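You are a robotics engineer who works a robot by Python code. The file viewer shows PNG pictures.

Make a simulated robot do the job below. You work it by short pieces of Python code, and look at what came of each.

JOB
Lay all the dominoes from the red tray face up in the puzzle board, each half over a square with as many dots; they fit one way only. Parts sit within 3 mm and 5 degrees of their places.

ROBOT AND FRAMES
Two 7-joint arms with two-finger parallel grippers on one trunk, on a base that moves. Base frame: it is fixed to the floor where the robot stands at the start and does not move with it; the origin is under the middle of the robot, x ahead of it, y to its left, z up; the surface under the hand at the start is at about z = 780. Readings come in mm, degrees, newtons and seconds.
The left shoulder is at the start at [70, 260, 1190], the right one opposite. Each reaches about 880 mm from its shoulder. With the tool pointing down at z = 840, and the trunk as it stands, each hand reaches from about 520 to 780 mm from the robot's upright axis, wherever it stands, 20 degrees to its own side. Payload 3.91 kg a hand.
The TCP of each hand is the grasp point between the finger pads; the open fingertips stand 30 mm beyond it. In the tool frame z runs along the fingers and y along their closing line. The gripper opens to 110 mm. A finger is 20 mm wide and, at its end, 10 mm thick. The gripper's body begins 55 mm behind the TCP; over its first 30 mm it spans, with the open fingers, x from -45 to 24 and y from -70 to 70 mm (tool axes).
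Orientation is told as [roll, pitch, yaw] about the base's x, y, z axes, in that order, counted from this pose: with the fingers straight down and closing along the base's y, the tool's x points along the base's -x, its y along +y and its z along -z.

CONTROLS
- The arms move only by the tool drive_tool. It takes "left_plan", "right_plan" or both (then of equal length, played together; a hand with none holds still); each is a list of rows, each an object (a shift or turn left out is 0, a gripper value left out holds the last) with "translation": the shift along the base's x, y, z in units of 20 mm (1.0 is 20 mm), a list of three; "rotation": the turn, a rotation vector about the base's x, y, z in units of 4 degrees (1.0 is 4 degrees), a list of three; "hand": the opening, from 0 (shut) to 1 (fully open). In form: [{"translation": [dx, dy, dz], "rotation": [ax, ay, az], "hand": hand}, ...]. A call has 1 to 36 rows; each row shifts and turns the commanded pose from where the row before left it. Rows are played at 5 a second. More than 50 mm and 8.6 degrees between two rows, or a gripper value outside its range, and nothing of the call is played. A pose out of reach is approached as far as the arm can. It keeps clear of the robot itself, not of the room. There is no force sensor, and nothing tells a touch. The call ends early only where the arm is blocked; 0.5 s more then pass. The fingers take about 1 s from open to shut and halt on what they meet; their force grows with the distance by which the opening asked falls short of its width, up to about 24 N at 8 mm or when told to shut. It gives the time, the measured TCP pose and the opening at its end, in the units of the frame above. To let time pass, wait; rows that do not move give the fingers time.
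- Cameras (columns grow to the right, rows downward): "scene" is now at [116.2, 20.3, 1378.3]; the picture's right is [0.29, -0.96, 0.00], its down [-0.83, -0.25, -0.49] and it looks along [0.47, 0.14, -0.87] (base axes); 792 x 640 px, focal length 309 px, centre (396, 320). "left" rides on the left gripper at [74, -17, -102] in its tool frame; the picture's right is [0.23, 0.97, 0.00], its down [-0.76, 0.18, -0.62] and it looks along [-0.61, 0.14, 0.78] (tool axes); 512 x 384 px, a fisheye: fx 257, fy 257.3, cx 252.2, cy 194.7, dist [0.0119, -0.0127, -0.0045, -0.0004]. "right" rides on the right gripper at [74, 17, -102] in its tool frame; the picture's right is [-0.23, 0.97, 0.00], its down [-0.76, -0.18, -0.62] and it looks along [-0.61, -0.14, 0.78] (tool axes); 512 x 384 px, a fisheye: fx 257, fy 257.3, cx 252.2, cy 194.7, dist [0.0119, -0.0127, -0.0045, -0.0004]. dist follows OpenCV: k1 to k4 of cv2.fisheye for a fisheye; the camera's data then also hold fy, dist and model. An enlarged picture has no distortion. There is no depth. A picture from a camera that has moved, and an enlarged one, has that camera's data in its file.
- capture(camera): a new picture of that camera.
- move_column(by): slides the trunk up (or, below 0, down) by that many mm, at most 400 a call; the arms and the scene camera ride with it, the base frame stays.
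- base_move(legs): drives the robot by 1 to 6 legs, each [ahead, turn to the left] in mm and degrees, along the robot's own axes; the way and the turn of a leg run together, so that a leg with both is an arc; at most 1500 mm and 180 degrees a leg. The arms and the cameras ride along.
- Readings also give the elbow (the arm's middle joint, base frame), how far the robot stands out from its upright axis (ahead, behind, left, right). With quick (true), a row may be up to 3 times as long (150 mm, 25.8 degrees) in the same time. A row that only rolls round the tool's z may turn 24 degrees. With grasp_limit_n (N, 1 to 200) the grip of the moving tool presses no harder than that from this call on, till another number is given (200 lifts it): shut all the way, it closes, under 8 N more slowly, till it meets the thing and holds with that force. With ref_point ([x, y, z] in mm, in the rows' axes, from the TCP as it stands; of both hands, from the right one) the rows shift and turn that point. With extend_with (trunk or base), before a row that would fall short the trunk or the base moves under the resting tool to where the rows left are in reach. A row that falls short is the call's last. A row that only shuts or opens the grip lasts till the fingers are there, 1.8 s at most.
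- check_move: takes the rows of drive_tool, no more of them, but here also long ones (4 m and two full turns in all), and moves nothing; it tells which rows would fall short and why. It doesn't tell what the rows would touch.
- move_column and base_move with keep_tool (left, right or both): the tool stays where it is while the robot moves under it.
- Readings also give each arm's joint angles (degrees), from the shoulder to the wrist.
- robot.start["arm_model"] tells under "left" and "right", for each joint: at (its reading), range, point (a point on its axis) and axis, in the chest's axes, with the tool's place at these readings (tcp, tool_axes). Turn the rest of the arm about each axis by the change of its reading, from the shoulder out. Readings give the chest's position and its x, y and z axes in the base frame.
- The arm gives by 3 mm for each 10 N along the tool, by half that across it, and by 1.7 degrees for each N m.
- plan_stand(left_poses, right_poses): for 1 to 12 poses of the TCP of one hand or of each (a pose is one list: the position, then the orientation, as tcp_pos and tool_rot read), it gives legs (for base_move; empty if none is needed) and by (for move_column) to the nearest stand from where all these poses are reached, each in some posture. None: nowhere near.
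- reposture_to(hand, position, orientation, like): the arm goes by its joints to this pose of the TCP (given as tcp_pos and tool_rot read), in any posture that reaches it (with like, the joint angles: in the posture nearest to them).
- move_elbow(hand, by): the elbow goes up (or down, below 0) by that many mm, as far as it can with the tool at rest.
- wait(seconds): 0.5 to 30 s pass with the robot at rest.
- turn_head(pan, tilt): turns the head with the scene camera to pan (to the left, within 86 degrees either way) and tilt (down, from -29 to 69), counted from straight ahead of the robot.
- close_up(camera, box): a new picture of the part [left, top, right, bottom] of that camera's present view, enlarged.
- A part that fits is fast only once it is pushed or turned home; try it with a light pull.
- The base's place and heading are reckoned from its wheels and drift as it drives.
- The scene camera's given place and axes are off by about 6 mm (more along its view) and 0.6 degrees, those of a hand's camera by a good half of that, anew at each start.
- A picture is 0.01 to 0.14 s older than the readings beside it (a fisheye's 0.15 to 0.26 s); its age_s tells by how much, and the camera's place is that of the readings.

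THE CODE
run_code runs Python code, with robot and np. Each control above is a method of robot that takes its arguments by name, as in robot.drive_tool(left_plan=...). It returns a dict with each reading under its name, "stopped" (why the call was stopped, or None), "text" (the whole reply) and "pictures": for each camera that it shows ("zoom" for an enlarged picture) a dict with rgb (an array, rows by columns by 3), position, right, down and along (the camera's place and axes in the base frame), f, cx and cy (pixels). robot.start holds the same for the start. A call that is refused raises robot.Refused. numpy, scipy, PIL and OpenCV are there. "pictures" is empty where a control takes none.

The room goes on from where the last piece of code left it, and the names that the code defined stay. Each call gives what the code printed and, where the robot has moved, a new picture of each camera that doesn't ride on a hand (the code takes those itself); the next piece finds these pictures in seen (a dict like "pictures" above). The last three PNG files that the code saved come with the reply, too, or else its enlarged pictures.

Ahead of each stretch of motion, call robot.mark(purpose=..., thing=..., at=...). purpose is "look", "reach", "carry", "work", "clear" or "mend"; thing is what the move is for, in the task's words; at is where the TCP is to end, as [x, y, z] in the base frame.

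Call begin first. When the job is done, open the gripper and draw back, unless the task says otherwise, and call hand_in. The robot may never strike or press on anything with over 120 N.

Request:
begin()

```text
The code runs in /workdir/runs/start0.
time: 0.0
left_tcp_pos: [363.1, 459.7, 1129.6]
left_tool_rot: [-0.1, -0.1, 0.0]
left_opening: 110.1
left_joint angles: [-8.0, 128.6, 17.5, 124.1, -71.4, 34.6, 138.8]
left_elbow: [135.2, 549.9, 1426.3]
right_tcp_pos: [311.9, 54.2, 1022.0]
right_tool_rot: [-0.1, 0.0, 0.0]
right_opening: 110.2
right_joint angles: [108.0, -10.6, -84.8, 118.4, -82.9, 16.4, -139.2]
right_elbow: [417.5, -163.3, 1304.4]
trunk travel left (down, up): [-700.0, 240.0]
robot x, y, heading: [-3.2, 0.1, -0.4]
stands out: [498.0, 284.0, 635.0, 326.0]
chest position: [1.2, 0.1, 1190.3]
chest axes: [[1.0, 0.0, -0.0001], [0.0, 1.0, -0.0003], [0.0001, 0.0003, 1.0]]
head pan, tilt: [16.8, 60.5]
at 0 s; pictures: scene
```

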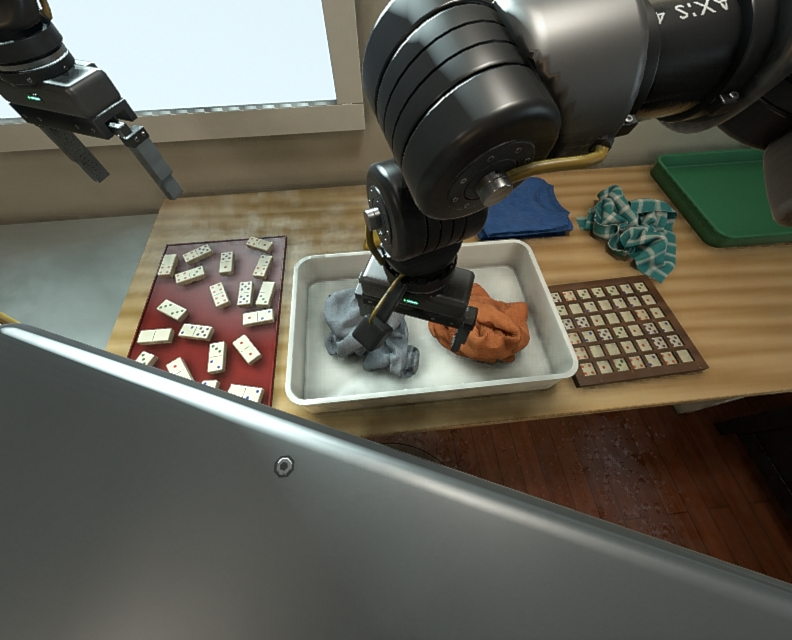

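```python
import json
print(robot.start.keys())
print(robot.start["arm_model"])
from PIL import Image
r=robot.close_up(camera="scene",box=[540,260,720,400])
print(r["text"])
z=r["pictures"]["zoom"]; print({k:v for k,v in z.items() if k!='rgb'}, z['rgb'].shape)
Image.fromarray(z['rgb']).save('a.png')
r=robot.close_up(camera="scene",box=[110,225,310,415])
z=r["pictures"]["zoom"]; print({k:v for k,v in z.items() if k!='rgb'}, z['rgb'].shape)
Image.fromarray(z['rgb']).save('b.png')
```

```text
dict_keys(['stopped', 'text', 'time', 'left_tcp_pos', 'left_tool_rot', 'left_opening', 'left_joint angles', 'left_elbow', 'right_tcp_pos', 'right_tool_rot', 'right_opening', 'right_joint angles', 'right_elbow', 'trunk travel left (down, up)', 'robot x, y, heading', 'stands out', 'chest position', 'chest axes', 'head pan, tilt', 'pictures', 'arm_model'])
{'left': {'at': [-7.97, 128.57, 17.51, 124.11, -71.38, 34.57, 138.82], 'range': [[-66.0, 170.0], [-23.0, 147.0], [-147.0, 147.0], [2.0, 144.0], [-84.0, 84.0], [-115.0, 115.0], [-172.0, 172.0]], 'point': [[69.8, 187.5, 0.1], [69.8, 259.9, 0.1], [79.7, 348.6, 70.3], [132.8, 549.8, 237.0], [328.5, 428.9, 193.6], [361.7, 457.9, 129.8], [361.7, 457.9, 74.8]], 'axis': [[0.0, -1.0, -0.0003], [0.9904, 0.0, -0.1386], [-0.0864, -0.7817, -0.6177], [0.1947, 0.5948, -0.78], [-0.6194, -0.542, -0.5679], [-0.6586, 0.7525, 0.0001], [-0.0004, -0.0005, 1.0]], 'slides': [False, False, False, False, False, False, False], 'tcp': [361.8, 457.9, -60.2], 'tool_axes': [[-1.0, -0.0002, -0.0004], [-0.0002, 1.0, 0.0005], [0.0004, 0.0005, -1.0]]}, 'right': {'at': [108.02, -10.65, -84.78, 118.35, -82.92, 16.36, -139.17], 'range': [[-66.0, 170.0], [-23.0, 147.0], [-147.0, 147.0], [2.0, 144.0], [-84.0, 84.0], [-115.0, 115.0], [-172.0, 172.0]], 'point': [[69.8, -188.1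, 0.0], [69.8, -260.4, 0.0], [175.9, -239.5, 34.6], [417.2, -160.2, 116.1], [295.2, 38.8, 97.4], [311.7, 53.1, 23.0], [311.7, 53.1, -32.0]], 'axis': [[0.0, -1.0, -0.0003], [0.3095, 0.0002, -0.9509], [0.9345, 0.1847, 0.3043], [-0.2923, -0.0897, 0.9521], [0.726, 0.6273, 0.2819], [-0.6538, 0.7566, 0.0001], [0.0002, 0.0002, -1.0]], 'slides': [False, False, False, False, False, False, False], 'tcp': [311.8, 53.1, -167.0], 'tool_axes': [[-1.0, 0.0, -0.0002], [0.0, 1.0, 0.0002], [0.0002, 0.0002, -1.0]]}}
4.40 times; it has an f, cx and cy of its own
{'position': array([ 116.2,   20.3, 1378.3]), 'right': array([ 2.890e-01, -9.573e-01,  2.000e-04]), 'down': array([-0.8332, -0.2517, -0.4924]), 'along': array([ 0.4715,  0.1422, -0.8703]), 'f': 1360.9, 'cx': -633.6, 'cy': 276.0, 'age_s': 0.041} (640, 792, 3)
{'position': array([ 116.2,   20.3, 1378.3]), 'right': array([ 2.890e-01, -9.573e-01,  2.000e-04]), 'down': array([-0.8332, -0.2517, -0.4924]), 'along': array([ 0.4715,  0.1422, -0.8703]), 'f': 1041.9, 'cx': 1022.5, 'cy': 320.0, 'age_s': 0.041} (640, 792, 3)
at 0 s; pictures: a.png, b.png
```

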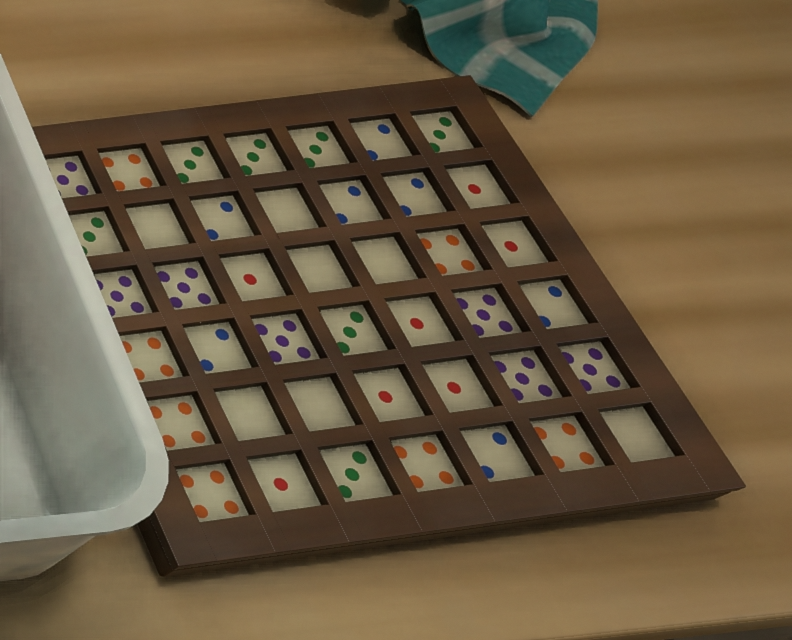

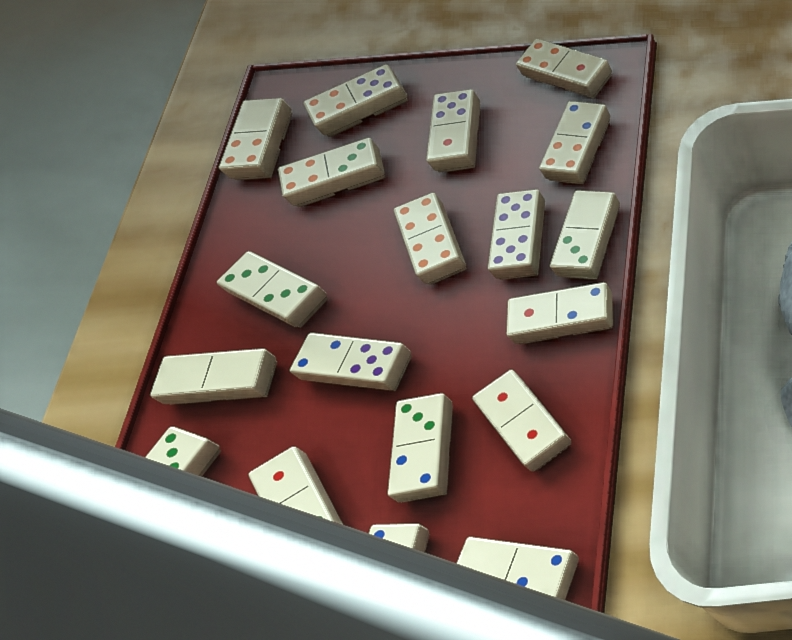

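```python
import cv2
def ray(p,u,v):
    if 'dist' in p and p.get('model','').startswith('fish'):
        K=np.array([[p['f'],0,p['cx']],[0,p['fy'],p['cy']],[0,0,1]])
        n=cv2.fisheye.undistortPoints(np.array([[[u,v]]],float),K,np.array(p['dist'],float))[0,0]
    else:
        n=[(u-p['cx'])/p['f'],(v-p['cy'])/p.get('fy',p['f'])]
    d=np.array(p['along'])+n[0]*np.array(p['right'])+n[1]*np.array(p['down'])
    return d/np.linalg.norm(d)
def onz(p,u,v,z):
    d=ray(p,u,v); o=np.array(p['position']); return o+d*(z-o[2])/d[2]
S=robot.start['pictures']['scene']
for n,(u,v,z) in dict(trayFL=(167,244,785),trayFR=(287,237,785),trayNR=(271,405,785),boardNL=(579,388,790),boardNR=(709,370,790),boardFR=(647,277,790),tubNL=(290,405,880),tubNR=(578,375,880),tubFR=(525,240,880),tubFL=(295,257,880),tableN1=(370,435,780),tableN2=(790,390,780),tableFL=(165,198,780)).items():
    print(n,onz(S,u,v,z).round(0))
r=robot.close_up(camera="scene",box=[150,230,240,302]); Image.fromarray(r["pictures"]["zoom"]['rgb']).save('a.png');print(r['text'])
r=robot.capture(camera="left"); Image.fromarray(r["pictures"]["left"]['rgb']).save('b.png'); print({k:v for k,v in r["pictures"]["left"].items() if k!='rgb'})
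r=robot.capture(camera="right"); Image.fromarray(r["pictures"]["right"]['rgb']).save('c.png')
```

```text
trayFL [482. 743. 785.]
trayFR [593. 460. 785.]
trayNR [190. 292. 785.]
boardNL [ 392. -268.  790.]
boardNR [ 506. -517.  790.]
boardFR [ 719. -420.  790.]
tubNL [187. 219. 880.]
tubNR [ 373. -222.  880.]
tubFR [ 658. -108.  880.]
tubFL [470. 348. 880.]
tableN1 [194.  94. 780.]
tableN2 [ 513. -671.  780.]
tableFL [633. 867. 780.]
8.80 times; it has an f, cx and cy of its own
{'position': array([ 288.9,  440.7, 1231. ]), 'right': array([-2.254e-01,  9.743e-01, -8.000e-04]), 'down': array([0.7621, 0.1768, 0.6229]), 'along': array([ 0.607 ,  0.1398, -0.7823]), 'f': 257.0, 'cx': 252.2, 'cy': 194.7, 'fy': 257.3, 'dist': array([ 0.0119, -0.0127, -0.0045, -0.0004]), 'model': 'fisheye', 'age_s': 0.231}
at 0 s; pictures: a.png, b.png, c.png
```

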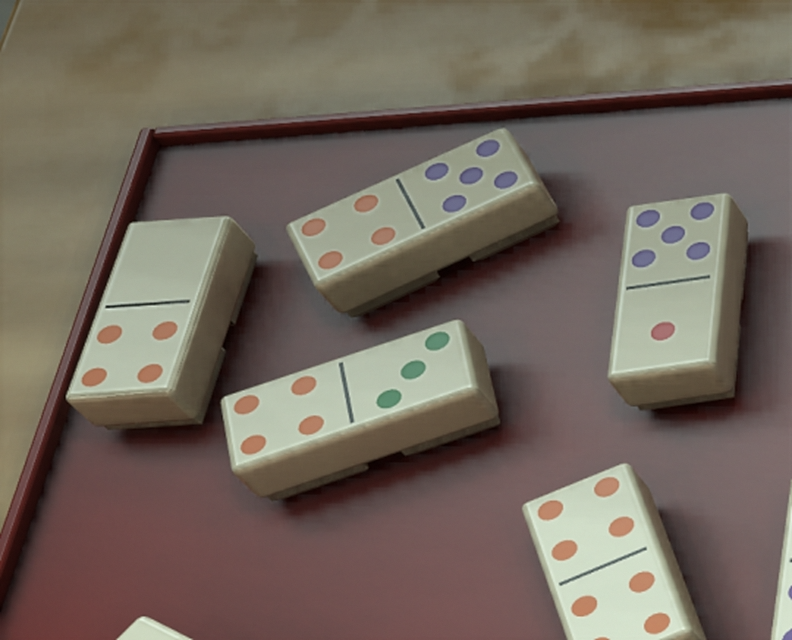

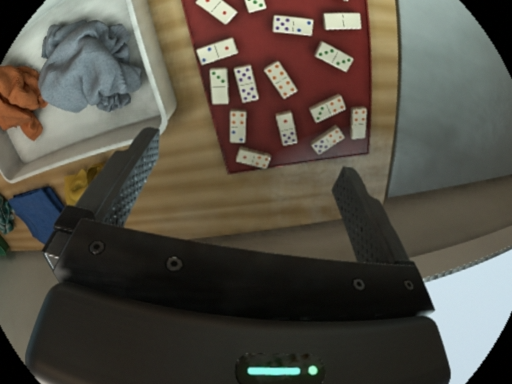

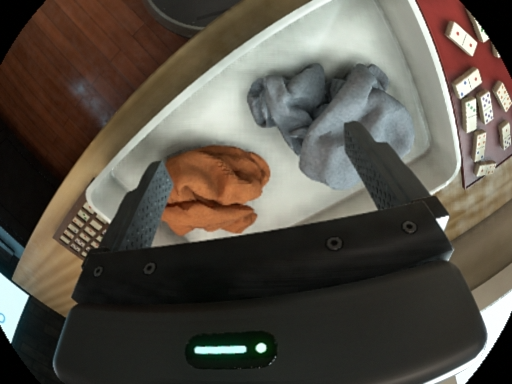

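```python
import time
from scipy.spatial.transform import Rotation as Rot
from scipy.optimize import least_squares
AM=robot.start['arm_model']
R0=np.diag([-1.,1,-1])
def rpy2R(rpy): return Rot.from_euler('xyz',rpy,degrees=True).as_matrix()@R0
def R2rpy(R): return Rot.from_matrix(R@R0.T).as_euler('xyz',degrees=True)
def rotm(a,th):
    x,y,z=a; c=np.cos(th); s=np.sin(th); C=1-c
    return np.array([[c+x*x*C,x*y*C-z*s,x*z*C+y*s],[y*x*C+z*s,c+y*y*C,y*z*C-x*s],[z*x*C-y*s,z*y*C+x*s,c+z*z*C]])
ARM={}
for h in AM:
    m=AM[h]; ax=np.array(m['axis']); ax/=np.linalg.norm(ax,axis=1)[:,None]
    ARM[h]=dict(at=np.array(m['at']),rng=np.array(m['range']),pt=np.array(m['point']),ax=ax,tcp=np.array(m['tcp']),R=np.array(m['tool_axes']).T)
def fk(h,q,full=False):
    m=ARM[h]; R=np.eye(3); t=np.zeros(3); P=[];A=[]
    for i in range(7):
        P.append(R@m['pt'][i]+t); A.append(R@m['ax'][i])
        Ri=rotm(m['ax'][i],np.radians(q[i]-m['at'][i])); ti=m['pt'][i]-Ri@m['pt'][i]
        t=R@ti+t; R=R@Ri
    p=R@m['tcp']+t; Rt=R@m['R']
    return (p,Rt,np.array(P),np.array(A)) if full else (p,Rt)
for h in ARM:
    p,R,P,A=fk(h,np.zeros(7),True); print(h,p.round(1)); print(R.round(2)); print(np.c_[P.round(1),A.round(3)])
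import os; print(os.cpu_count())
r=robot.check_move(left_plan=[{"translation":[0,0,-15],"rotation":[0,0,0]}]); print(r['text'])
print(robot.plan_stand(left_poses=[[500,680,830,0,0,0],[560,450,830,0,0,0],[200,350,830,0,0,0],[100,600,830,0,0,0],[430,-290,830,0,0,0],[680,-410,830,0,0,0],[520,-480,830,0,0,0]])['text'])
```

```text
left [  69.8  260.2 -877.8]
[[-1. -0. -0.]
 [-0.  1.  0.]
 [ 0.  0. -1.]]
[[ 6.980e+01  1.875e+02  1.000e-01  0.000e+00 -1.000e+00 -0.000e+00]
 [ 6.980e+01  2.599e+02  1.000e-01  1.000e+00 -0.000e+00  0.000e+00]
 [ 6.990e+01  2.600e+02 -1.135e+02 -0.000e+00 -0.000e+00  1.000e+00]
 [ 1.008e+02  2.601e+02 -3.783e+02 -0.000e+00 -1.000e+00 -0.000e+00]
 [ 6.980e+01  2.601e+02 -6.103e+02  1.000e+00  0.000e+00 -0.000e+00]
 [ 6.970e+01  2.602e+02 -6.878e+02  0.000e+00 -1.000e+00 -0.000e+00]
 [ 6.980e+01  2.602e+02 -7.428e+02  0.000e+00 -0.000e+00  1.000e+00]]
right [  70.2 -260.2 -878.2]
[[-1.  0.  0.]
 [ 0.  1.  0.]
 [-0.  0. -1.]]
[[  69.8 -188.1    0.     0.    -1.    -0. ]
 [  69.8 -260.4   -0.    -1.    -0.    -0. ]
 [  69.9 -260.4 -113.6    0.     0.    -1. ]
 [ 101.  -260.3 -378.5    0.    -1.    -0. ]
 [  70.1 -260.3 -610.6   -1.     0.    -0. ]
 [  70.1 -260.3 -688.2   -0.    -1.    -0. ]
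 [  70.1 -260.2 -743.2    0.     0.    -1. ]]
2
every row is in reach
legs: None
by: None
at 0 s; pictures: scene
```

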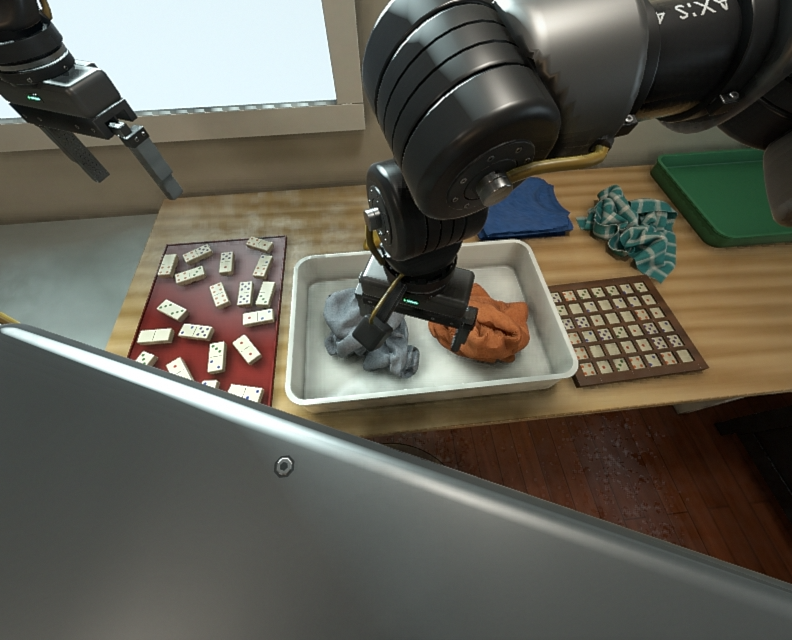

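```python
def ik(h,p,R,q0,iters=100,wq=0.0,qref=None,margin=2):
    m=ARM[h]; lo=m['rng'][:,0]+margin; hi=m['rng'][:,1]-margin
    q=np.clip(np.array(q0,float),lo,hi)
    for it in range(iters):
        pp,RR,P,A=fk(h,q,True)
        e=np.r_[p-pp,200*Rot.from_matrix(R@RR.T).as_rotvec()]
        if np.linalg.norm(e)<0.05: break
        J=np.r_[np.cross(A,pp-P).T,200*A.T]
        free=np.ones(7,bool)
        for k in range(3):
            Jf=J*free
            dq=Jf.T@np.linalg.solve(Jf@Jf.T+np.eye(6)*100,e)
            dq=np.degrees(dq); s=np.abs(dq).max()
            if s>15: dq*=15/s
            bad=((q<=lo)&(dq<0))|((q>=hi)&(dq>0))
            if not (bad&free).any(): break
            free&=~bad
        q=np.clip(q+dq,lo,hi)
    return q,np.linalg.norm(e)
rng=np.random.default_rng(0)
# sampled reach: tool down, free yaw
def reachmap(h,zrel,N=1):
    out={}
    for x in range(-400,801,100):
        row=''
        for y in range(900,-501,-100):
            if np.hypot(x-70,y-260)>700: row+=' .'; continue
            ok=0
            for q0 in ([-8,128,17,124,-71,34,138],[60,30,0,60,0,-60,0],[108,-10,-84,118,-82,16,-100],[0,80,80,60,0,-60,0],[90,80,-80,60,0,-60,0]):
                for yaw in (0,):
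                    yy=np.degrees(np.arctan2(y-260,x-70))
                    q,e=ik(h,np.array([x,y,zrel]),rpy2R([0,0,yy]),q0,iters=40)
                    if e<1: ok=1;break
                if ok:break
            row+=' #' if ok else ' -'
        print('%5d'%x,row)
t=time.time()
for zr in (-390,-250):
    print(zr); reachmap('left',zr)
print(time.time()-t)
```

```text
-390
 -400  . . # # - - - - - - - - . . .
 -300  . # # - - - - - - - - - - . .
 -200  - # # - - - - - - - - - - . .
 -100  # # # # - - - - - - - - - - .
    0  # # # # - - - - - - - - - - .
  100  # # # # - - - - - - - - - - .
  200  # # # # - - - - - - - - - - .
  300  - # # # - - # - - - - - - - .
  400  . # # # # - - - - - - - - . .
  500  . - # # - - - - - - - - . . .
  600  . . - # # # - - # # - . . . .
  700  . . . . - # # # # - . . . . .
  800  . . . . . . . . . . . . . . .
-250
 -400  . . # - - - - - - - - - . . .
 -300  . # # - - - - - - - - - - . .
 -200  - # # - - - - - - - - - - . .
 -100  # # # - - - - - - - - - - - .
    0  # # # - - - - - - - - - - - .
  100  # # # - - - - - - - - - - - .
  200  # # # - - - - - - - - - - - .
  300  # # # # - - - - - - - - - - .
  400  . # # # # - - - - - - - - . .
  500  . - # # # # # - - - - - . . .
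  600  . . # # # - - - - - - . . . .
  700  . . . . # # - - # # . . . . .
  800  . . . . . . . . . . . . . . .
35.77912187576294
at 0 s; pictures: none, as the robot has not moved
```

```python
def Rx(a): c,s=np.cos(a),np.sin(a); o=np.ones_like(a); z=0*a; return np.stack([np.stack([o,z,z],-1),np.stack([z,c,-s],-1),np.stack([z,s,c],-1)],-2)
def Ry(a): c,s=np.cos(a),np.sin(a); o=np.ones_like(a); z=0*a; return np.stack([np.stack([c,z,s],-1),np.stack([z,o,z],-1),np.stack([-s,z,c],-1)],-2)
def Rz(a): c,s=np.cos(a),np.sin(a); o=np.ones_like(a); z=0*a; return np.stack([np.stack([c,-s,z],-1),np.stack([s,c,z],-1),np.stack([z,z,o],-1)],-2)
def cloud(N):
    lo=ARM['left']['rng'][:4,0]+3; hi=ARM['left']['rng'][:4,1]-3
    q=rng.uniform(lo,hi,(N,4)); a=np.radians(q)
    R=Ry(-a[:,0])@Rx(a[:,1])@Rz(a[:,2])
    E=np.array([69.8,260,0])+R@np.array([31,0,-378.4])
    R4=R@Ry(-a[:,3])
    W=E+R4@np.array([-31,0,-232.])
    d=-R4[:,2,:]
    q6=np.arcsin(d[:,0]); q5=np.arctan2(d[:,1],-d[:,2])
    flip=np.abs(q5)>np.pi/2
    q5=np.where(flip,q5-np.sign(q5)*np.pi,q5); q6=np.where(flip,np.sign(q6)*np.pi-q6,q6)
    ok=(np.abs(q5)<np.radians(81))&(np.abs(q6)<np.radians(112))
    W2=W+(R4@Rx(q5))@np.array([0,0,-77.5])
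    T=W2+np.array([0,0,-190.])
    Q=np.c_[q,np.degrees(q5),np.degrees(q6)]
    return T[ok],Q[ok],E[ok]
t=time.time()
cs=[cloud(500000) for i in range(6)]
CT=np.concatenate([c[0] for c in cs]);CQ=np.concatenate([c[1] for c in cs]);CE=np.concatenate([c[2] for c in cs]); del cs
print(time.time()-t,len(CT)); print(fk('left',np.r_[CQ[0],0]),CT[0])
import matplotlib
```

```text
4.594944953918457 1299736
(array([ 623.2980605 ,  544.07509968, -330.15355353]), array([[-1.50859503e-01,  9.88555389e-01,  3.41273615e-05],
       [ 9.88555274e-01,  1.50859296e-01,  2.92903780e-04],
       [ 2.84503094e-04,  7.80040325e-05, -1.00000016e+00]])) [ 623.34122147  543.90419428 -330.51391242]
Traceback (most recent call last):
  File "code5", line 25, in <module>
    import matplotlib
ModuleNotFoundError: No module named 'matplotlib'
at 0 s; pictures: none, as the robot has not moved
```

```python
ims=[]
for zr in (-600,-500,-400,-300,-200,-100):
    m=np.abs(CT[:,2]-zr)<12
    im=np.full((400,400,3),255,np.uint8)
    for k in range(-800,1200,200):
        cv2.line(im,(0,int((900-k)/4)),(400,int((900-k)/4)),(200,200,200)); cv2.line(im,(int((1000-k)/4),0),(int((1000-k)/4),400),(200,200,200))
    for T,E in zip(CT[m],CE[m]):
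        c=(0,0,255) if E[2]<zr+190+20 else (255,0,0)
        u,v=int((1000-T[1])/4),int((900-T[0])/4)
        if 0<=u<400 and 0<=v<400: im[v,u]=c
    cv2.circle(im,(250,225),4,(0,128,0),-1); cv2.putText(im,str(zr),(5,15),0,0.5,(0,0,0))
    ims.append(im)
Image.fromarray(np.vstack([np.hstack(ims[:3]),np.hstack(ims[3:])])).save('a.png')
```

```text
at 0 s; pictures: a.png
```

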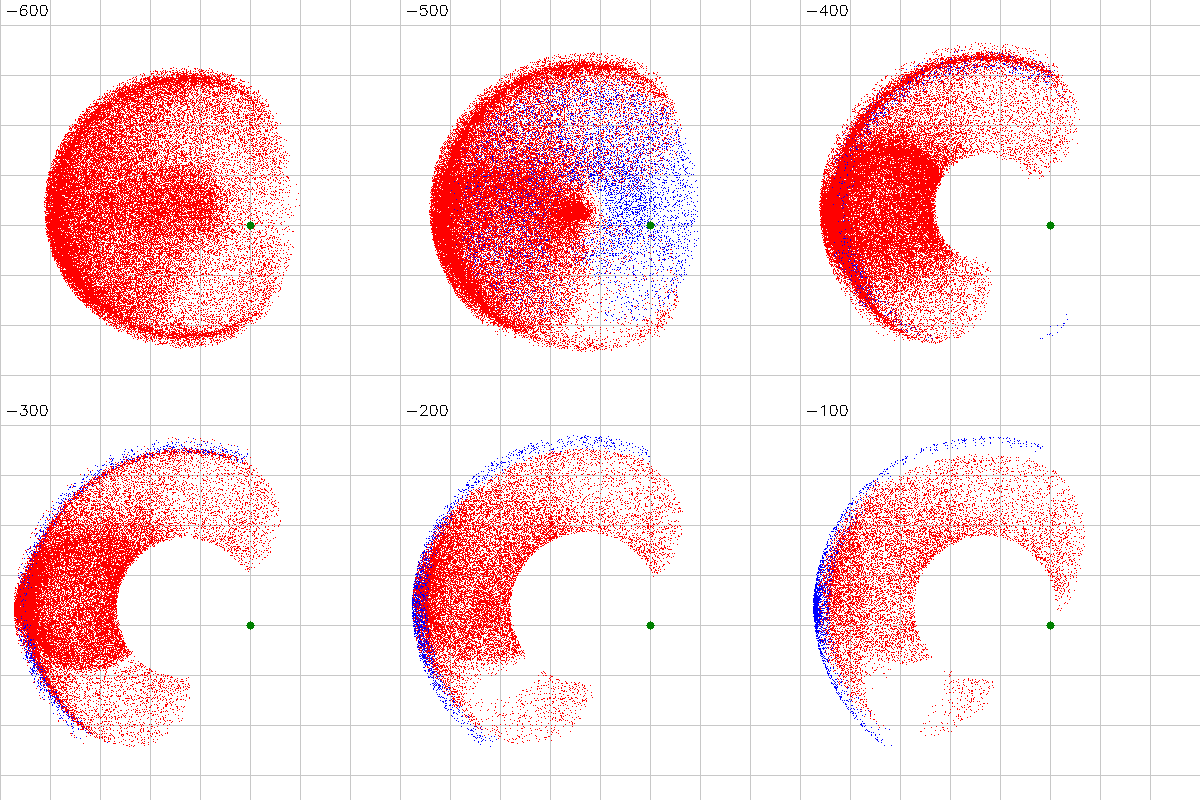

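```python
r=robot.close_up(camera="right",box=[60,0,320,140]); z=r["pictures"]["zoom"]; print({k:v for k,v in z.items() if k!='rgb'})
def gam(im,g=0.55): return (255*(im/255.)**g).astype(np.uint8)
Image.fromarray(gam(z['rgb'])).save('a.png')
r=robot.close_up(camera="scene",box=[340,370,792,640]); z2=r["pictures"]["zoom"]
Image.fromarray(gam(z2['rgb'])).save('b.png')
print(onz(S,400,443,0),onz(S,400,443,250),onz(S,440,462,0),onz(S,440,462,250))
```

```text
{'position': array([ 239.5,   71.7, 1126.7]), 'right': array([ 0.2269,  0.9739, -0.0016]), 'down': array([ 0.7611, -0.1763,  0.6242]), 'along': array([ 0.6076, -0.1429, -0.7813]), 'f': 312.1, 'cx': 406.0, 'cy': 495.7, 'age_s': 0.171}
[302.23432063  58.73026622   0.        ] [268.49088295  51.75967451 250.        ] [ 279.74681627 -117.41034126    0.        ] [250.08222651 -92.43204531 250.        ]
at 0 s; pictures: a.png, b.png
```

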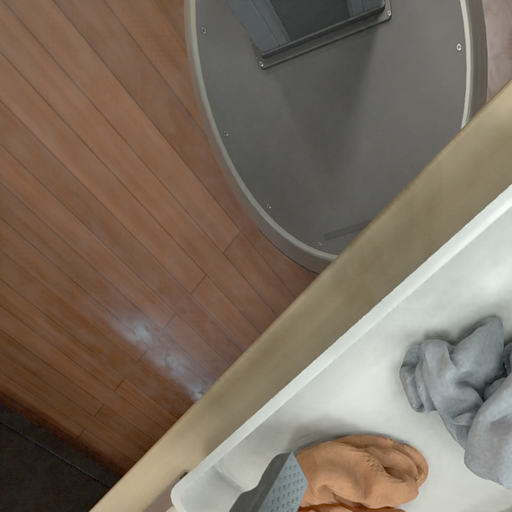

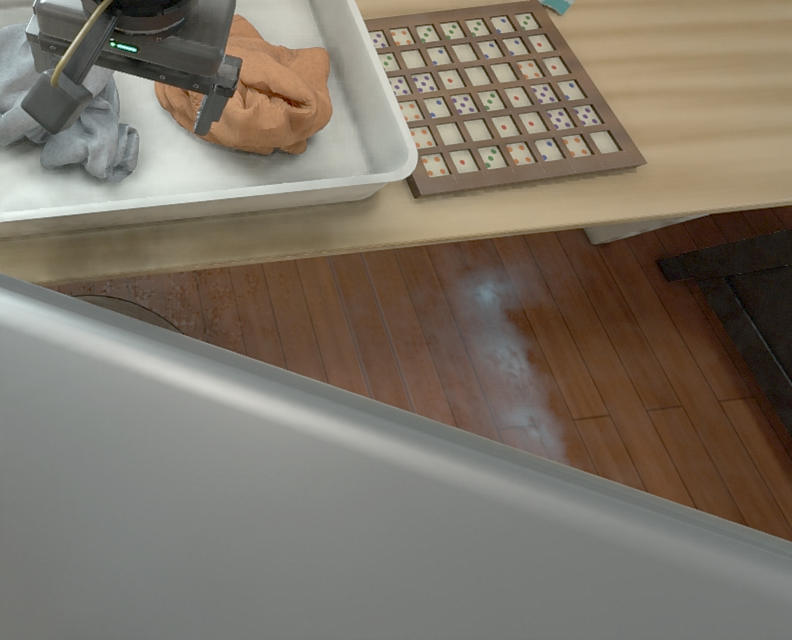

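```python
G=np.array([[5,4,3,3,3,2,3],[3,0,2,0,2,2,1],[5,5,1,0,0,4,1],[4,2,5,3,1,5,2],[4,0,0,1,1,5,5],[4,1,3,4,2,4,0]])
sols=[]
def solve(cov,used,cur):
    for r in range(6):
        for c in range(7):
            if (r,c) not in cov:
                for r2,c2 in ((r,c+1),(r+1,c)):
                    if r2<6 and c2<7 and (r2,c2) not in cov:
                        k=tuple(sorted((int(G[r,c]),int(G[r2,c2]))))
                        if k not in used: solve(cov|{(r,c),(r2,c2)},used|{k},cur+[((r,c),(r2,c2),k)])
                return
    sols.append(cur)
solve(set(),set(),[]); print(len(sols))
SOL=sols[0]; L=np.full((6,7),'',object)
for a,b,k in SOL: L[a]=L[b]='%d%d'%k
print(L)
ZS={}
r=robot.close_up(camera="scene",box=[620,320,720,400]); ZS['b1']=r["pictures"]["zoom"]; Image.fromarray(ZS['b1']['rgb']).save('a.png')
r=robot.close_up(camera="left",box=[185,0,385,180]); ZS['l1']=r["pictures"]["zoom"]; Image.fromarray(ZS['l1']['rgb']).save('b.png'); print({k:v for k,v in ZS['l1'].items() if k!='rgb'})
r=robot.close_up(camera="right",box=[430,0,512,190]); ZS['r1']=r["pictures"]["zoom"]; Image.fromarray(ZS['r1']['rgb']).save('c.png'); print({k:v for k,v in ZS['r1'].items() if k!='rgb'})
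r=robot.close_up(camera="scene",box=[540,260,720,400]); ZS['b0']=r["pictures"]["zoom"]
r=robot.close_up(camera="scene",box=[110,225,310,415]); ZS['t0']=r["pictures"]["zoom"]
```

```text
1
[['35' '34' '34' '33' '33' '23' '23']
 ['35' '02' '02' '00' '22' '22' '11']
 ['55' '55' '15' '00' '04' '04' '11']
 ['24' '24' '15' '13' '13' '25' '25']
 ['44' '01' '03' '14' '12' '45' '05']
 ['44' '01' '03' '14' '12' '45' '05']]
{'position': array([ 288.9,  440.7, 1231. ]), 'right': array([-2.254e-01,  9.743e-01, -8.000e-04]), 'down': array([0.7621, 0.1768, 0.6229]), 'along': array([ 0.607 ,  0.1398, -0.7823]), 'f': 477.1, 'cx': 160.0, 'cy': 527.2, 'age_s': 0.231}
{'position': array([ 239.5,   71.7, 1126.7]), 'right': array([ 0.2269,  0.9739, -0.0016]), 'down': array([ 0.7611, -0.1763,  0.6242]), 'along': array([ 0.6076, -0.1429, -0.7813]), 'f': 241.2, 'cx': -5.5, 'cy': 517.1, 'age_s': 0.171}
at 0 s; pictures: a.png, b.png, c.png
```

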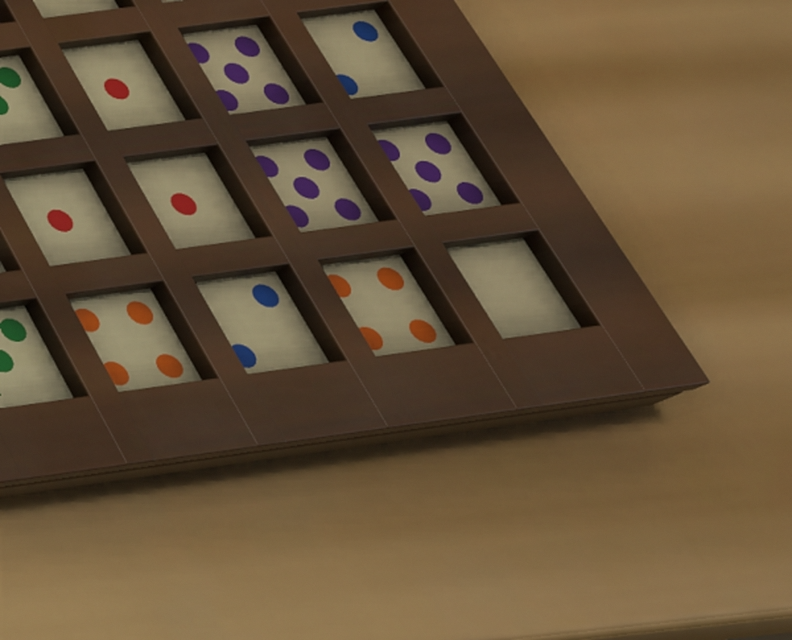

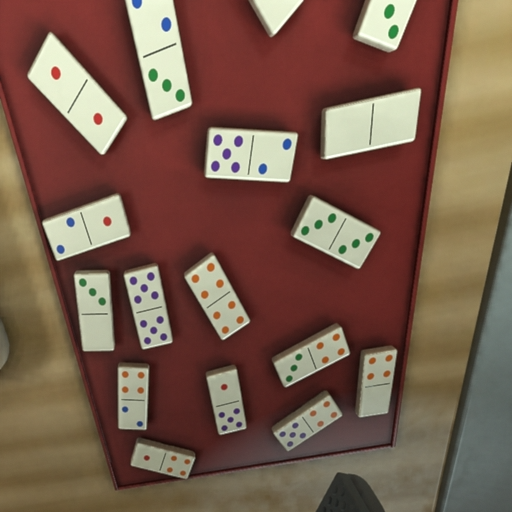

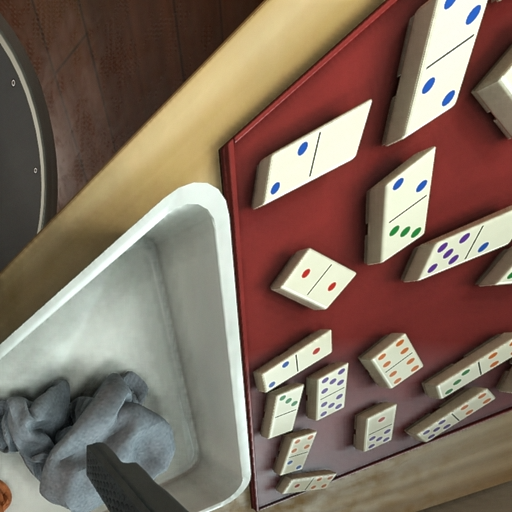

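```python
from scipy import ndimage as ndi
def blobc(p,u,v,rad=9):
    im=p['rgb'].astype(float); u=int(u);v=int(v)
    w=im[max(v-rad,0):v+rad+1,max(u-rad,0):u+rad+1]; c=im[v,u]
    border=np.r_[w[0],w[-1],w[:,0],w[:,-1]]; bg=np.median(border,0)
    a=((w-bg)@(c-bg))/((c-bg)@(c-bg)); lab,n=ndi.label(a>0.5); m=lab==lab[v-max(v-rad,0),u-max(u-rad,0)]
    m=ndi.binary_dilation(m); a=np.clip(a,0,1)*m; cy,cx=ndi.center_of_mass(a)
    return cx+max(u-rad,0),cy+max(v-rad,0)
def tri(obs):
    A=np.zeros((3,3));b=np.zeros(3);L=[]
    for p,u,v in obs:
        d=ray(p,u,v);M=np.eye(3)-np.outer(d,d);A+=M;b+=M@p['position'];L.append((M,p['position']))
    X=np.linalg.solve(A,b); return X,[np.linalg.norm(M@(X-o)).round(1) for M,o in L]
pts=[((502,397),(56,73),(306,273)),((532,434),(98,118),(321,292))]
pts=[((502,397),(98,118),(321,292)),((532,434),(56,73),(306,273)),((529,313),(107,221),(316,350)),((447,142),(224,387),(381,419)),((371,360),(227,154),(450,252))]
for a,b,c in pts:
    o=[(ZS[k],)+blobc(ZS[k],*uv,rad=8) for k,uv in (('t0',a),('l1',b),('r1',c))]
    print([ (tri(x)[0].round(1),tri(x)[1]) for x in (o,o[:2],o[1:],[o[0],o[2]])])
for z in (800,):
    P=[onz(ZS['t0'],u,v,z) for u,v in ((398,395),(447,393),(440,487),(388,494))]
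    print(np.round(P),[np.linalg.norm(P[i]-P[(i+1)%4]).round(1) for i in range(4)])
    P=[onz(ZS['l1'],u,v,z) for u,v in ((208,128),(297,131),(291,181),(205,178))]
    print(np.round(P),[np.linalg.norm(P[i]-P[(i+1)%4]).round(1) for i in range(4)])
for z in (790,):
    P=[onz(ZS['b1'],u,v,z) for u,v in ((442,244),(535,231),(601,324),(508,339),(319,259),(370,125))]
    print(np.round(P),[np.linalg.norm(P[i]-P[(i+1)%4]).round(1) for i in range(4)],np.linalg.norm(P[0]-P[4]),np.linalg.norm(P[0]-P[5]))
```

```text
[(array([285.3, 396.5, 801.8]), [np.float64(5.5), np.float64(2.1), np.float64(5.2)]), (array([283.1, 396.5, 811.3]), [np.float64(0.6), np.float64(0.6)]), (array([285.8, 394.5, 797.7]), [np.float64(2.3), np.float64(2.3)]), (array([293.7, 424.3, 768.3]), [np.float64(1.5), np.float64(1.5)])]
[(array([267.8, 366.8, 806.7]), [np.float64(3.0), np.float64(0.9), np.float64(2.6)]), (array([266.9, 367. , 811.2]), [np.float64(0.8), np.float64(0.8)]), (array([268.2, 365.5, 804.8]), [np.float64(0.8), np.float64(0.8)]), (array([271. , 379.9, 789.7]), [np.float64(0.8), np.float64(0.8)])]
[(array([340.7, 411.8, 806.1]), [np.float64(2.7), np.float64(0.8), np.float64(2.3)]), (array([339.4, 411.6, 811. ]), [np.float64(0.3), np.float64(0.3)]), (array([341.1, 410.9, 804. ]), [np.float64(0.6), np.float64(0.6)]), (array([346.5, 425.4, 790.6]), [np.float64(0.6), np.float64(0.6)])]
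[(array([445.7, 537.5, 804.6]), [np.float64(2.9), np.float64(1.3), np.float64(2.0)]), (array([442.9, 535.1, 811.5]), [np.float64(0.9), np.float64(0.9)]), (array([445.8, 537.3, 802.3]), [np.float64(0.5), np.float64(0.5)]), (array([453.8, 552.1, 792.4]), [np.float64(0.9), np.float64(0.9)])]
[(array([282.8, 487.3, 805.5]), [np.float64(3.2), np.float64(1.3), np.float64(2.7)]), (array([281.7, 485.9, 812.2]), [np.float64(0.2), np.float64(0.2)]), (array([282.8, 486.6, 803. ]), [np.float64(1.1), np.float64(1.1)]), (array([286.4, 502.4, 791.3]), [np.float64(1.1), np.float64(1.1)])]
[[268. 466. 800.]
 [278. 438. 800.]
 [224. 408. 800.]
 [211. 435. 800.]] [np.float64(29.7), np.float64(62.0), np.float64(29.4), np.float64(65.0)]
[[271. 470. 800.]
 [259. 531. 800.]
 [286. 538. 800.]
 [299. 476. 800.]] [np.float64(62.0), np.float64(28.2), np.float64(63.1), np.float64(28.0)]
[[ 533. -459.  790.]
 [ 544. -483.  790.]
 [ 521. -495.  790.]
 [ 509. -472.  790.]
 [ 519. -428.  790.]
 [ 565. -445.  790.]] [np.float64(26.3), np.float64(26.5), np.float64(26.1), np.float64(27.0)] 34.22007289644448 34.9827838271515
at 0 s; pictures: none, as the robot has not moved
```

```python
L0=robot.capture(camera="left")['pictures']['left']; R0p=robot.capture(camera="right")['pictures']['right']
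# tub rim height: match the left rim edge line in scene and left camera
for z in (840,850,860,870,880,890,900):
    a=[onz(ZS['t0'],u,v,z) for u,v in ((678,160),(651,540))]
    b=onz(L0,160,40,z); c=onz(ZS['r1'],233,300,z)
    d=(a[1]-a[0]);d/=np.linalg.norm(d); n=np.array([-d[1],d[0],0])
    print(z,((b-a[0])@n).round(1),((c-a[0])@n).round(1))
r=robot.close_up(camera="right",box=[60,0,320,140]); z=r["pictures"]["zoom"]
for zz in (200,250,300): print('col',zz,[onz(z,u,v,zz).round(0) for u,v in ((260,66),(390,15),(265,55),(383,5))])
print('tray NR',onz(ZS['r1'],222,150,785))
T0={'41':(563,58),'45':(353,92),'04':(250,132),'34':(329,164),'15':(450,124),'24':(572,135),'44':(426,231),'55':(514,228),'03':(582,228),'12':(557,307),'33':(265,284),'25':(346,358),'00':(208,371),'23':(415,443),'11':(516,414),'3x':(168,468),'01':(294,495),'22':(392,580),'02':(512,571)}
DP={k:onz(ZS['t0'],u,v,808) for k,(u,v) in T0.items()}
th=np.radians(22.6); TU=np.array([np.cos(th),np.sin(th)]); TV=np.array([-np.sin(th),np.cos(th)])
for k,p in DP.items(): print(k,p.round(0),round(p[:2]@TU),round(p[:2]@TV))
cor={(0,6):(443,128),(5,6):(643,432),(5,0):(212,491),(0,1):(128,168)}
for k,(u,v) in cor.items():
    p=onz(ZS['b0'],u,v,792); print(k,p.round(0),round(p[:2]@TU),round(p[:2]@TV))
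Image.fromarray(np.hstack([L0['rgb'],R0p['rgb']])).resize((2048,768),Image.LANCZOS).save('a.png')
```

```text
840 -4.3 -1.8
850 -11.2 1.2
860 -18.0 4.2
870 -24.8 7.1
880 -31.7 10.1
890 -38.5 13.1
900 -45.3 16.1
col 200 [array([ -69., -129.,  200.]), array([-67., 114., 200.]), array([ -78., -115.,  200.]), array([-79., 105., 200.])]
col 250 [array([ -53., -118.,  250.]), array([-50., 111., 250.]), array([ -61., -104.,  250.]), array([-62., 103., 250.])]
col 300 [array([ -36., -108.,  300.]), array([-34., 109., 300.]), array([-44., -94., 300.]), array([-45., 101., 300.])]
tray NR [173.09312043 277.57030824 785.        ]
41 [539. 500. 808.] 690 254
45 [466. 628. 808.] 672 400
04 [414. 675. 808.] 641 464
34 [405. 605. 808.] 607 403
15 [460. 545. 808.] 634 326
24 [476. 458. 808.] 616 240
44 [376. 510. 808.] 543 327
55 [395. 456. 808.] 540 269
03 [408. 413. 808.] 535 224
12 [349. 398. 808.] 475 234
33 [310. 586. 808.] 512 422
25 [279. 505. 808.] 451 359
00 [247. 580. 808.] 451 441
23 [242. 432. 808.] 389 306
11 [276. 385. 808.] 402 249
3x [187. 561. 808.] 388 446
01 [194. 481. 808.] 363 369
22 [167. 398. 808.] 307 304
02 [191. 338. 808.] 306 239
(0, 6) [ 684. -402.  792.] 477 -634
(5, 6) [ 526. -476.  792.] 302 -642
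(5, 0) [ 437. -284.  792.] 295 -431
(0, 1) [ 610. -243.  792.] 469 -459
at 0 s; pictures: none, as the robot has not moved
```

```python
def grid(zr,mask):
    m=(np.abs(CT[:,2]-zr)<15)&mask
    g=np.zeros((200,200),np.uint8); ij=((CT[m,:2]+[800,600])/10).astype(int); g[ij[:,0],ij[:,1]]=1
    g=cv2.morphologyEx(g,cv2.MORPH_CLOSE,np.ones((5,5),np.uint8))
    return (ndi.distance_transform_edt(g)-ndi.distance_transform_edt(1-g))*10
mask=(CQ[:,3]>15)&(CE[:,2]>CT[:,2]+150)
GR={zr:grid(zr,mask) for zr in range(-560,-150,20)}
PK=np.array([[p[:2]@TU,p[:2]@TV] for p in DP.values()]+[[300,450],[300,380]])
def cell_uv(r,c): return np.array([470+ (c*1.1) -r*34.8,-424.5-c*35-r*1.5])
PL=np.array([(cell_uv(*a)+cell_uv(*b))/2 for a,b,k in SOL])
ALL=np.r_[PK,PL]
def tolocal(P,u0,v0,hd):
    a=np.radians(hd); d=P-[u0,v0]; return np.c_[d@[np.cos(a),np.sin(a)],d@[-np.sin(a),np.cos(a)]]
res=[]
for u0 in (0,30,60):
  best=[]
  for hd in range(-90,-20,5):
    b=(-999,)
    for zr in range(-500,-260,20):
      for v0 in range(-300,150,15):
        Lc=tolocal(ALL,u0,v0,hd); c=((Lc+[800,600])/10-0.5).T
        m=np.minimum(ndi.map_coordinates(GR[zr],c,order=1),ndi.map_coordinates(GR[zr+80],c,order=1))
        if m.min()>b[0]: b=(m.min().round(),hd,zr,v0)
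    best.append(b)
  print(u0,best)
```

```text
0 [(np.float64(0.0), -90, -420, 45), (np.float64(21.0), -85, -420, 15), (np.float64(22.0), -80, -420, -15), (np.float64(22.0), -75, -420, -45), (np.float64(26.0), -70, -420, -60), (np.float64(20.0), -65, -420, -90), (np.float64(24.0), -60, -360, -135), (np.float64(20.0), -55, -380, -150), (np.float64(12.0), -50, -360, -165), (np.float64(5.0), -45, -280, -195), (np.float64(-3.0), -40, -280, -240), (np.float64(-18.0), -35, -300, -255), (np.float64(-35.0), -30, -280, -285), (np.float64(-53.0), -25, -300, -300)]
30 [(np.float64(-22.0), -90, -420, 60), (np.float64(11.0), -85, -480, 15), (np.float64(26.0), -80, -420, -15), (np.float64(28.0), -75, -420, -45), (np.float64(32.0), -70, -420, -75), (np.float64(34.0), -65, -440, -90), (np.float64(29.0), -60, -380, -135), (np.float64(23.0), -55, -360, -165), (np.float64(13.0), -50, -420, -180), (np.float64(1.0), -45, -360, -225), (np.float64(-1.0), -40, -280, -255), (np.float64(-19.0), -35, -300, -285), (np.float64(-33.0), -30, -300, -300), (np.float64(-62.0), -25, -380, -300)]
60 [(np.float64(-32.0), -90, -460, 75), (np.float64(-18.0), -85, -440, 45), (np.float64(13.0), -80, -480, 0), (np.float64(30.0), -75, -420, -45), (np.float64(36.0), -70, -420, -75), (np.float64(41.0), -65, -440, -105), (np.float64(36.0), -60, -400, -135), (np.float64(34.0), -55, -360, -180), (np.float64(16.0), -50, -420, -195), (np.float64(8.0), -45, -380, -225), (np.float64(4.0), -40, -280, -270), (np.float64(-14.0), -35, -280, -300), (np.float64(-41.0), -30, -280, -300), (np.float64(-76.0), -25, -320, -300)]
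at 0 s; pictures: none, as the robot has not moved
```

```python
r=robot.close_up(camera="right",box=[0,0,200,200]); z=r["pictures"]["zoom"]; print({k:v for k,v in z.items() if k!='rgb'})
Image.fromarray(gam(z['rgb'])).save('a.png')
print([onz(z,u,v,0).round(0) for u,v in ((10,10),(250,10),(500,10),(10,250),(250,250))])
def chk_rows(p0,y0,wps):
    rows=[];p=np.array(p0,float);y=y0
    for w in wps:
        rows.append({"translation":list((np.array(w[:3])-p)/20),"rotation":[0,0,(w[3]-y)/4]}); p=np.array(w[:3],float); y=w[3]
    return rows
def arc(a,b,n,c=(70,260),rmin=430):
    a=np.array(a,float);b=np.array(b,float)
    ra=np.hypot(*(a[:2]-c));rb=np.hypot(*(b[:2]-c)); ta=np.arctan2(a[1]-c[1],a[0]-c[0]); tb=np.arctan2(b[1]-c[1],b[0]-c[0])
    if ta<-2: ta+=2*np.pi
    if tb<-2: tb+=2*np.pi
    out=[]
    for s in np.linspace(0,1,n+1)[1:]:
        r=ra+(rb-ra)*s; w=np.sin(np.pi*s); r=r*(1-w)+w*rmin; t=ta+(tb-ta)*s
        out.append([c[0]+r*np.cos(t),c[1]+r*np.sin(t),a[2]+(b[2]-a[2])*s,a[3]+(b[3]-a[3])*s])
    return out
ST=(20,-90,-65)
LK=tolocal(PK,*ST); LL=tolocal(PL,*ST)
for k,p in zip(list(DP)+['h1','h2'],LK): print(k,p.round(),np.hypot(*(p-[70,260])).round(),np.degrees(np.arctan2(p[1]-260,p[0]-70)).round())
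for s,p in zip(SOL,LL): print(s,p.round(),np.hypot(*(p-[70,260])).round(),np.degrees(np.arctan2(p[1]-260,p[0]-70)).round())
```

```text
{'position': array([ 239.5,   71.7, 1126.7]), 'right': array([ 0.2269,  0.9739, -0.0016]), 'down': array([ 0.7611, -0.1763,  0.6242]), 'along': array([ 0.6076, -0.1429, -0.7813]), 'f': 235.3, 'cx': 504.4, 'cy': 504.4, 'age_s': 0.171}
[array([-552., -909.,    0.]), array([-427., -373.,    0.]), array([-297.,  184.,    0.]), array([ -297., -1478.,     0.]), array([-117., -707.,    0.])]
41 [-29. 752.] 502.0 101.0
45 [-169.  798.] 589.0 114.0
04 [-240.  797.] 620.0 120.0
34 [-199.  740.] 550.0 119.0
15 [-118.  733.] 509.0 112.0
24 [-47. 679.] 435.0 106.0
44 [-157.  650.] 451.0 120.0
55 [-106.  623.] 403.0 116.0
03 [-67. 600.] 366.0 112.0
12 [-101.  549.] 336.0 121.0
33 [-256.  662.] 518.0 129.0
25 [-224.  581.] 435.0 133.0
00 [-299.  615.] 512.0 136.0
23 [-203.  502.] 365.0 138.0
11 [-146.  490.] 316.0 133.0
3x [-330.  560.] 500.0 143.0
01 [-271.  505.] 420.0 144.0
22 [-235.  427.] 348.0 151.0
02 [-177.  398.] 283.0 151.0
h1 [-371.  482.] 494.0 153.0
h2 [-308.  452.] 424.0 153.0
((0, 0), (1, 0), (3, 5)) [487. 250.] 417.0 -1.0
((0, 1), (0, 2), (3, 4)) [542. 246.] 472.0 -2.0
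((0, 3), (0, 4), (3, 3)) [606. 218.] 538.0 -4.0
((0, 5), (0, 6), (2, 3)) [670. 191.] 604.0 -7.0
((1, 1), (1, 2), (0, 2)) [528. 214.] 461.0 -6.0
((1, 3), (2, 3), (0, 0)) [570. 177.] 507.0 -9.0
((1, 4), (1, 5), (2, 2)) [625. 172.] 562.0 -9.0
((1, 6), (2, 6), (1, 1)) [666. 135.] 609.0 -12.0
((2, 0), (2, 1), (5, 5)) [483. 195.] 418.0 -9.0
((2, 2), (3, 2), (1, 5)) [524. 158.] 466.0 -13.0
((2, 4), (2, 5), (0, 4)) [611. 140.] 555.0 -12.0
((3, 0), (3, 1), (2, 4)) [469. 163.] 411.0 -14.0
((3, 3), (3, 4), (1, 3)) [566. 122.] 515.0 -16.0
((3, 5), (3, 6), (2, 5)) [630.  94.] 584.0 -16.0
((4, 0), (5, 0), (4, 4)) [433. 122.] 389.0 -21.0
((4, 1), (5, 1), (0, 1)) [465. 108.] 424.0 -21.0
((4, 2), (5, 2), (0, 3)) [498.  94.] 459.0 -21.0
((4, 3), (5, 3), (1, 4)) [530.  80.] 494.0 -21.0
((4, 4), (5, 4), (1, 2)) [562.  67.] 529.0 -21.0
((4, 5), (5, 5), (4, 5)) [594.  53.] 564.0 -22.0
((4, 6), (5, 6), (0, 5)) [626.  39.] 599.0 -22.0
at 0 s; pictures: a.png
```

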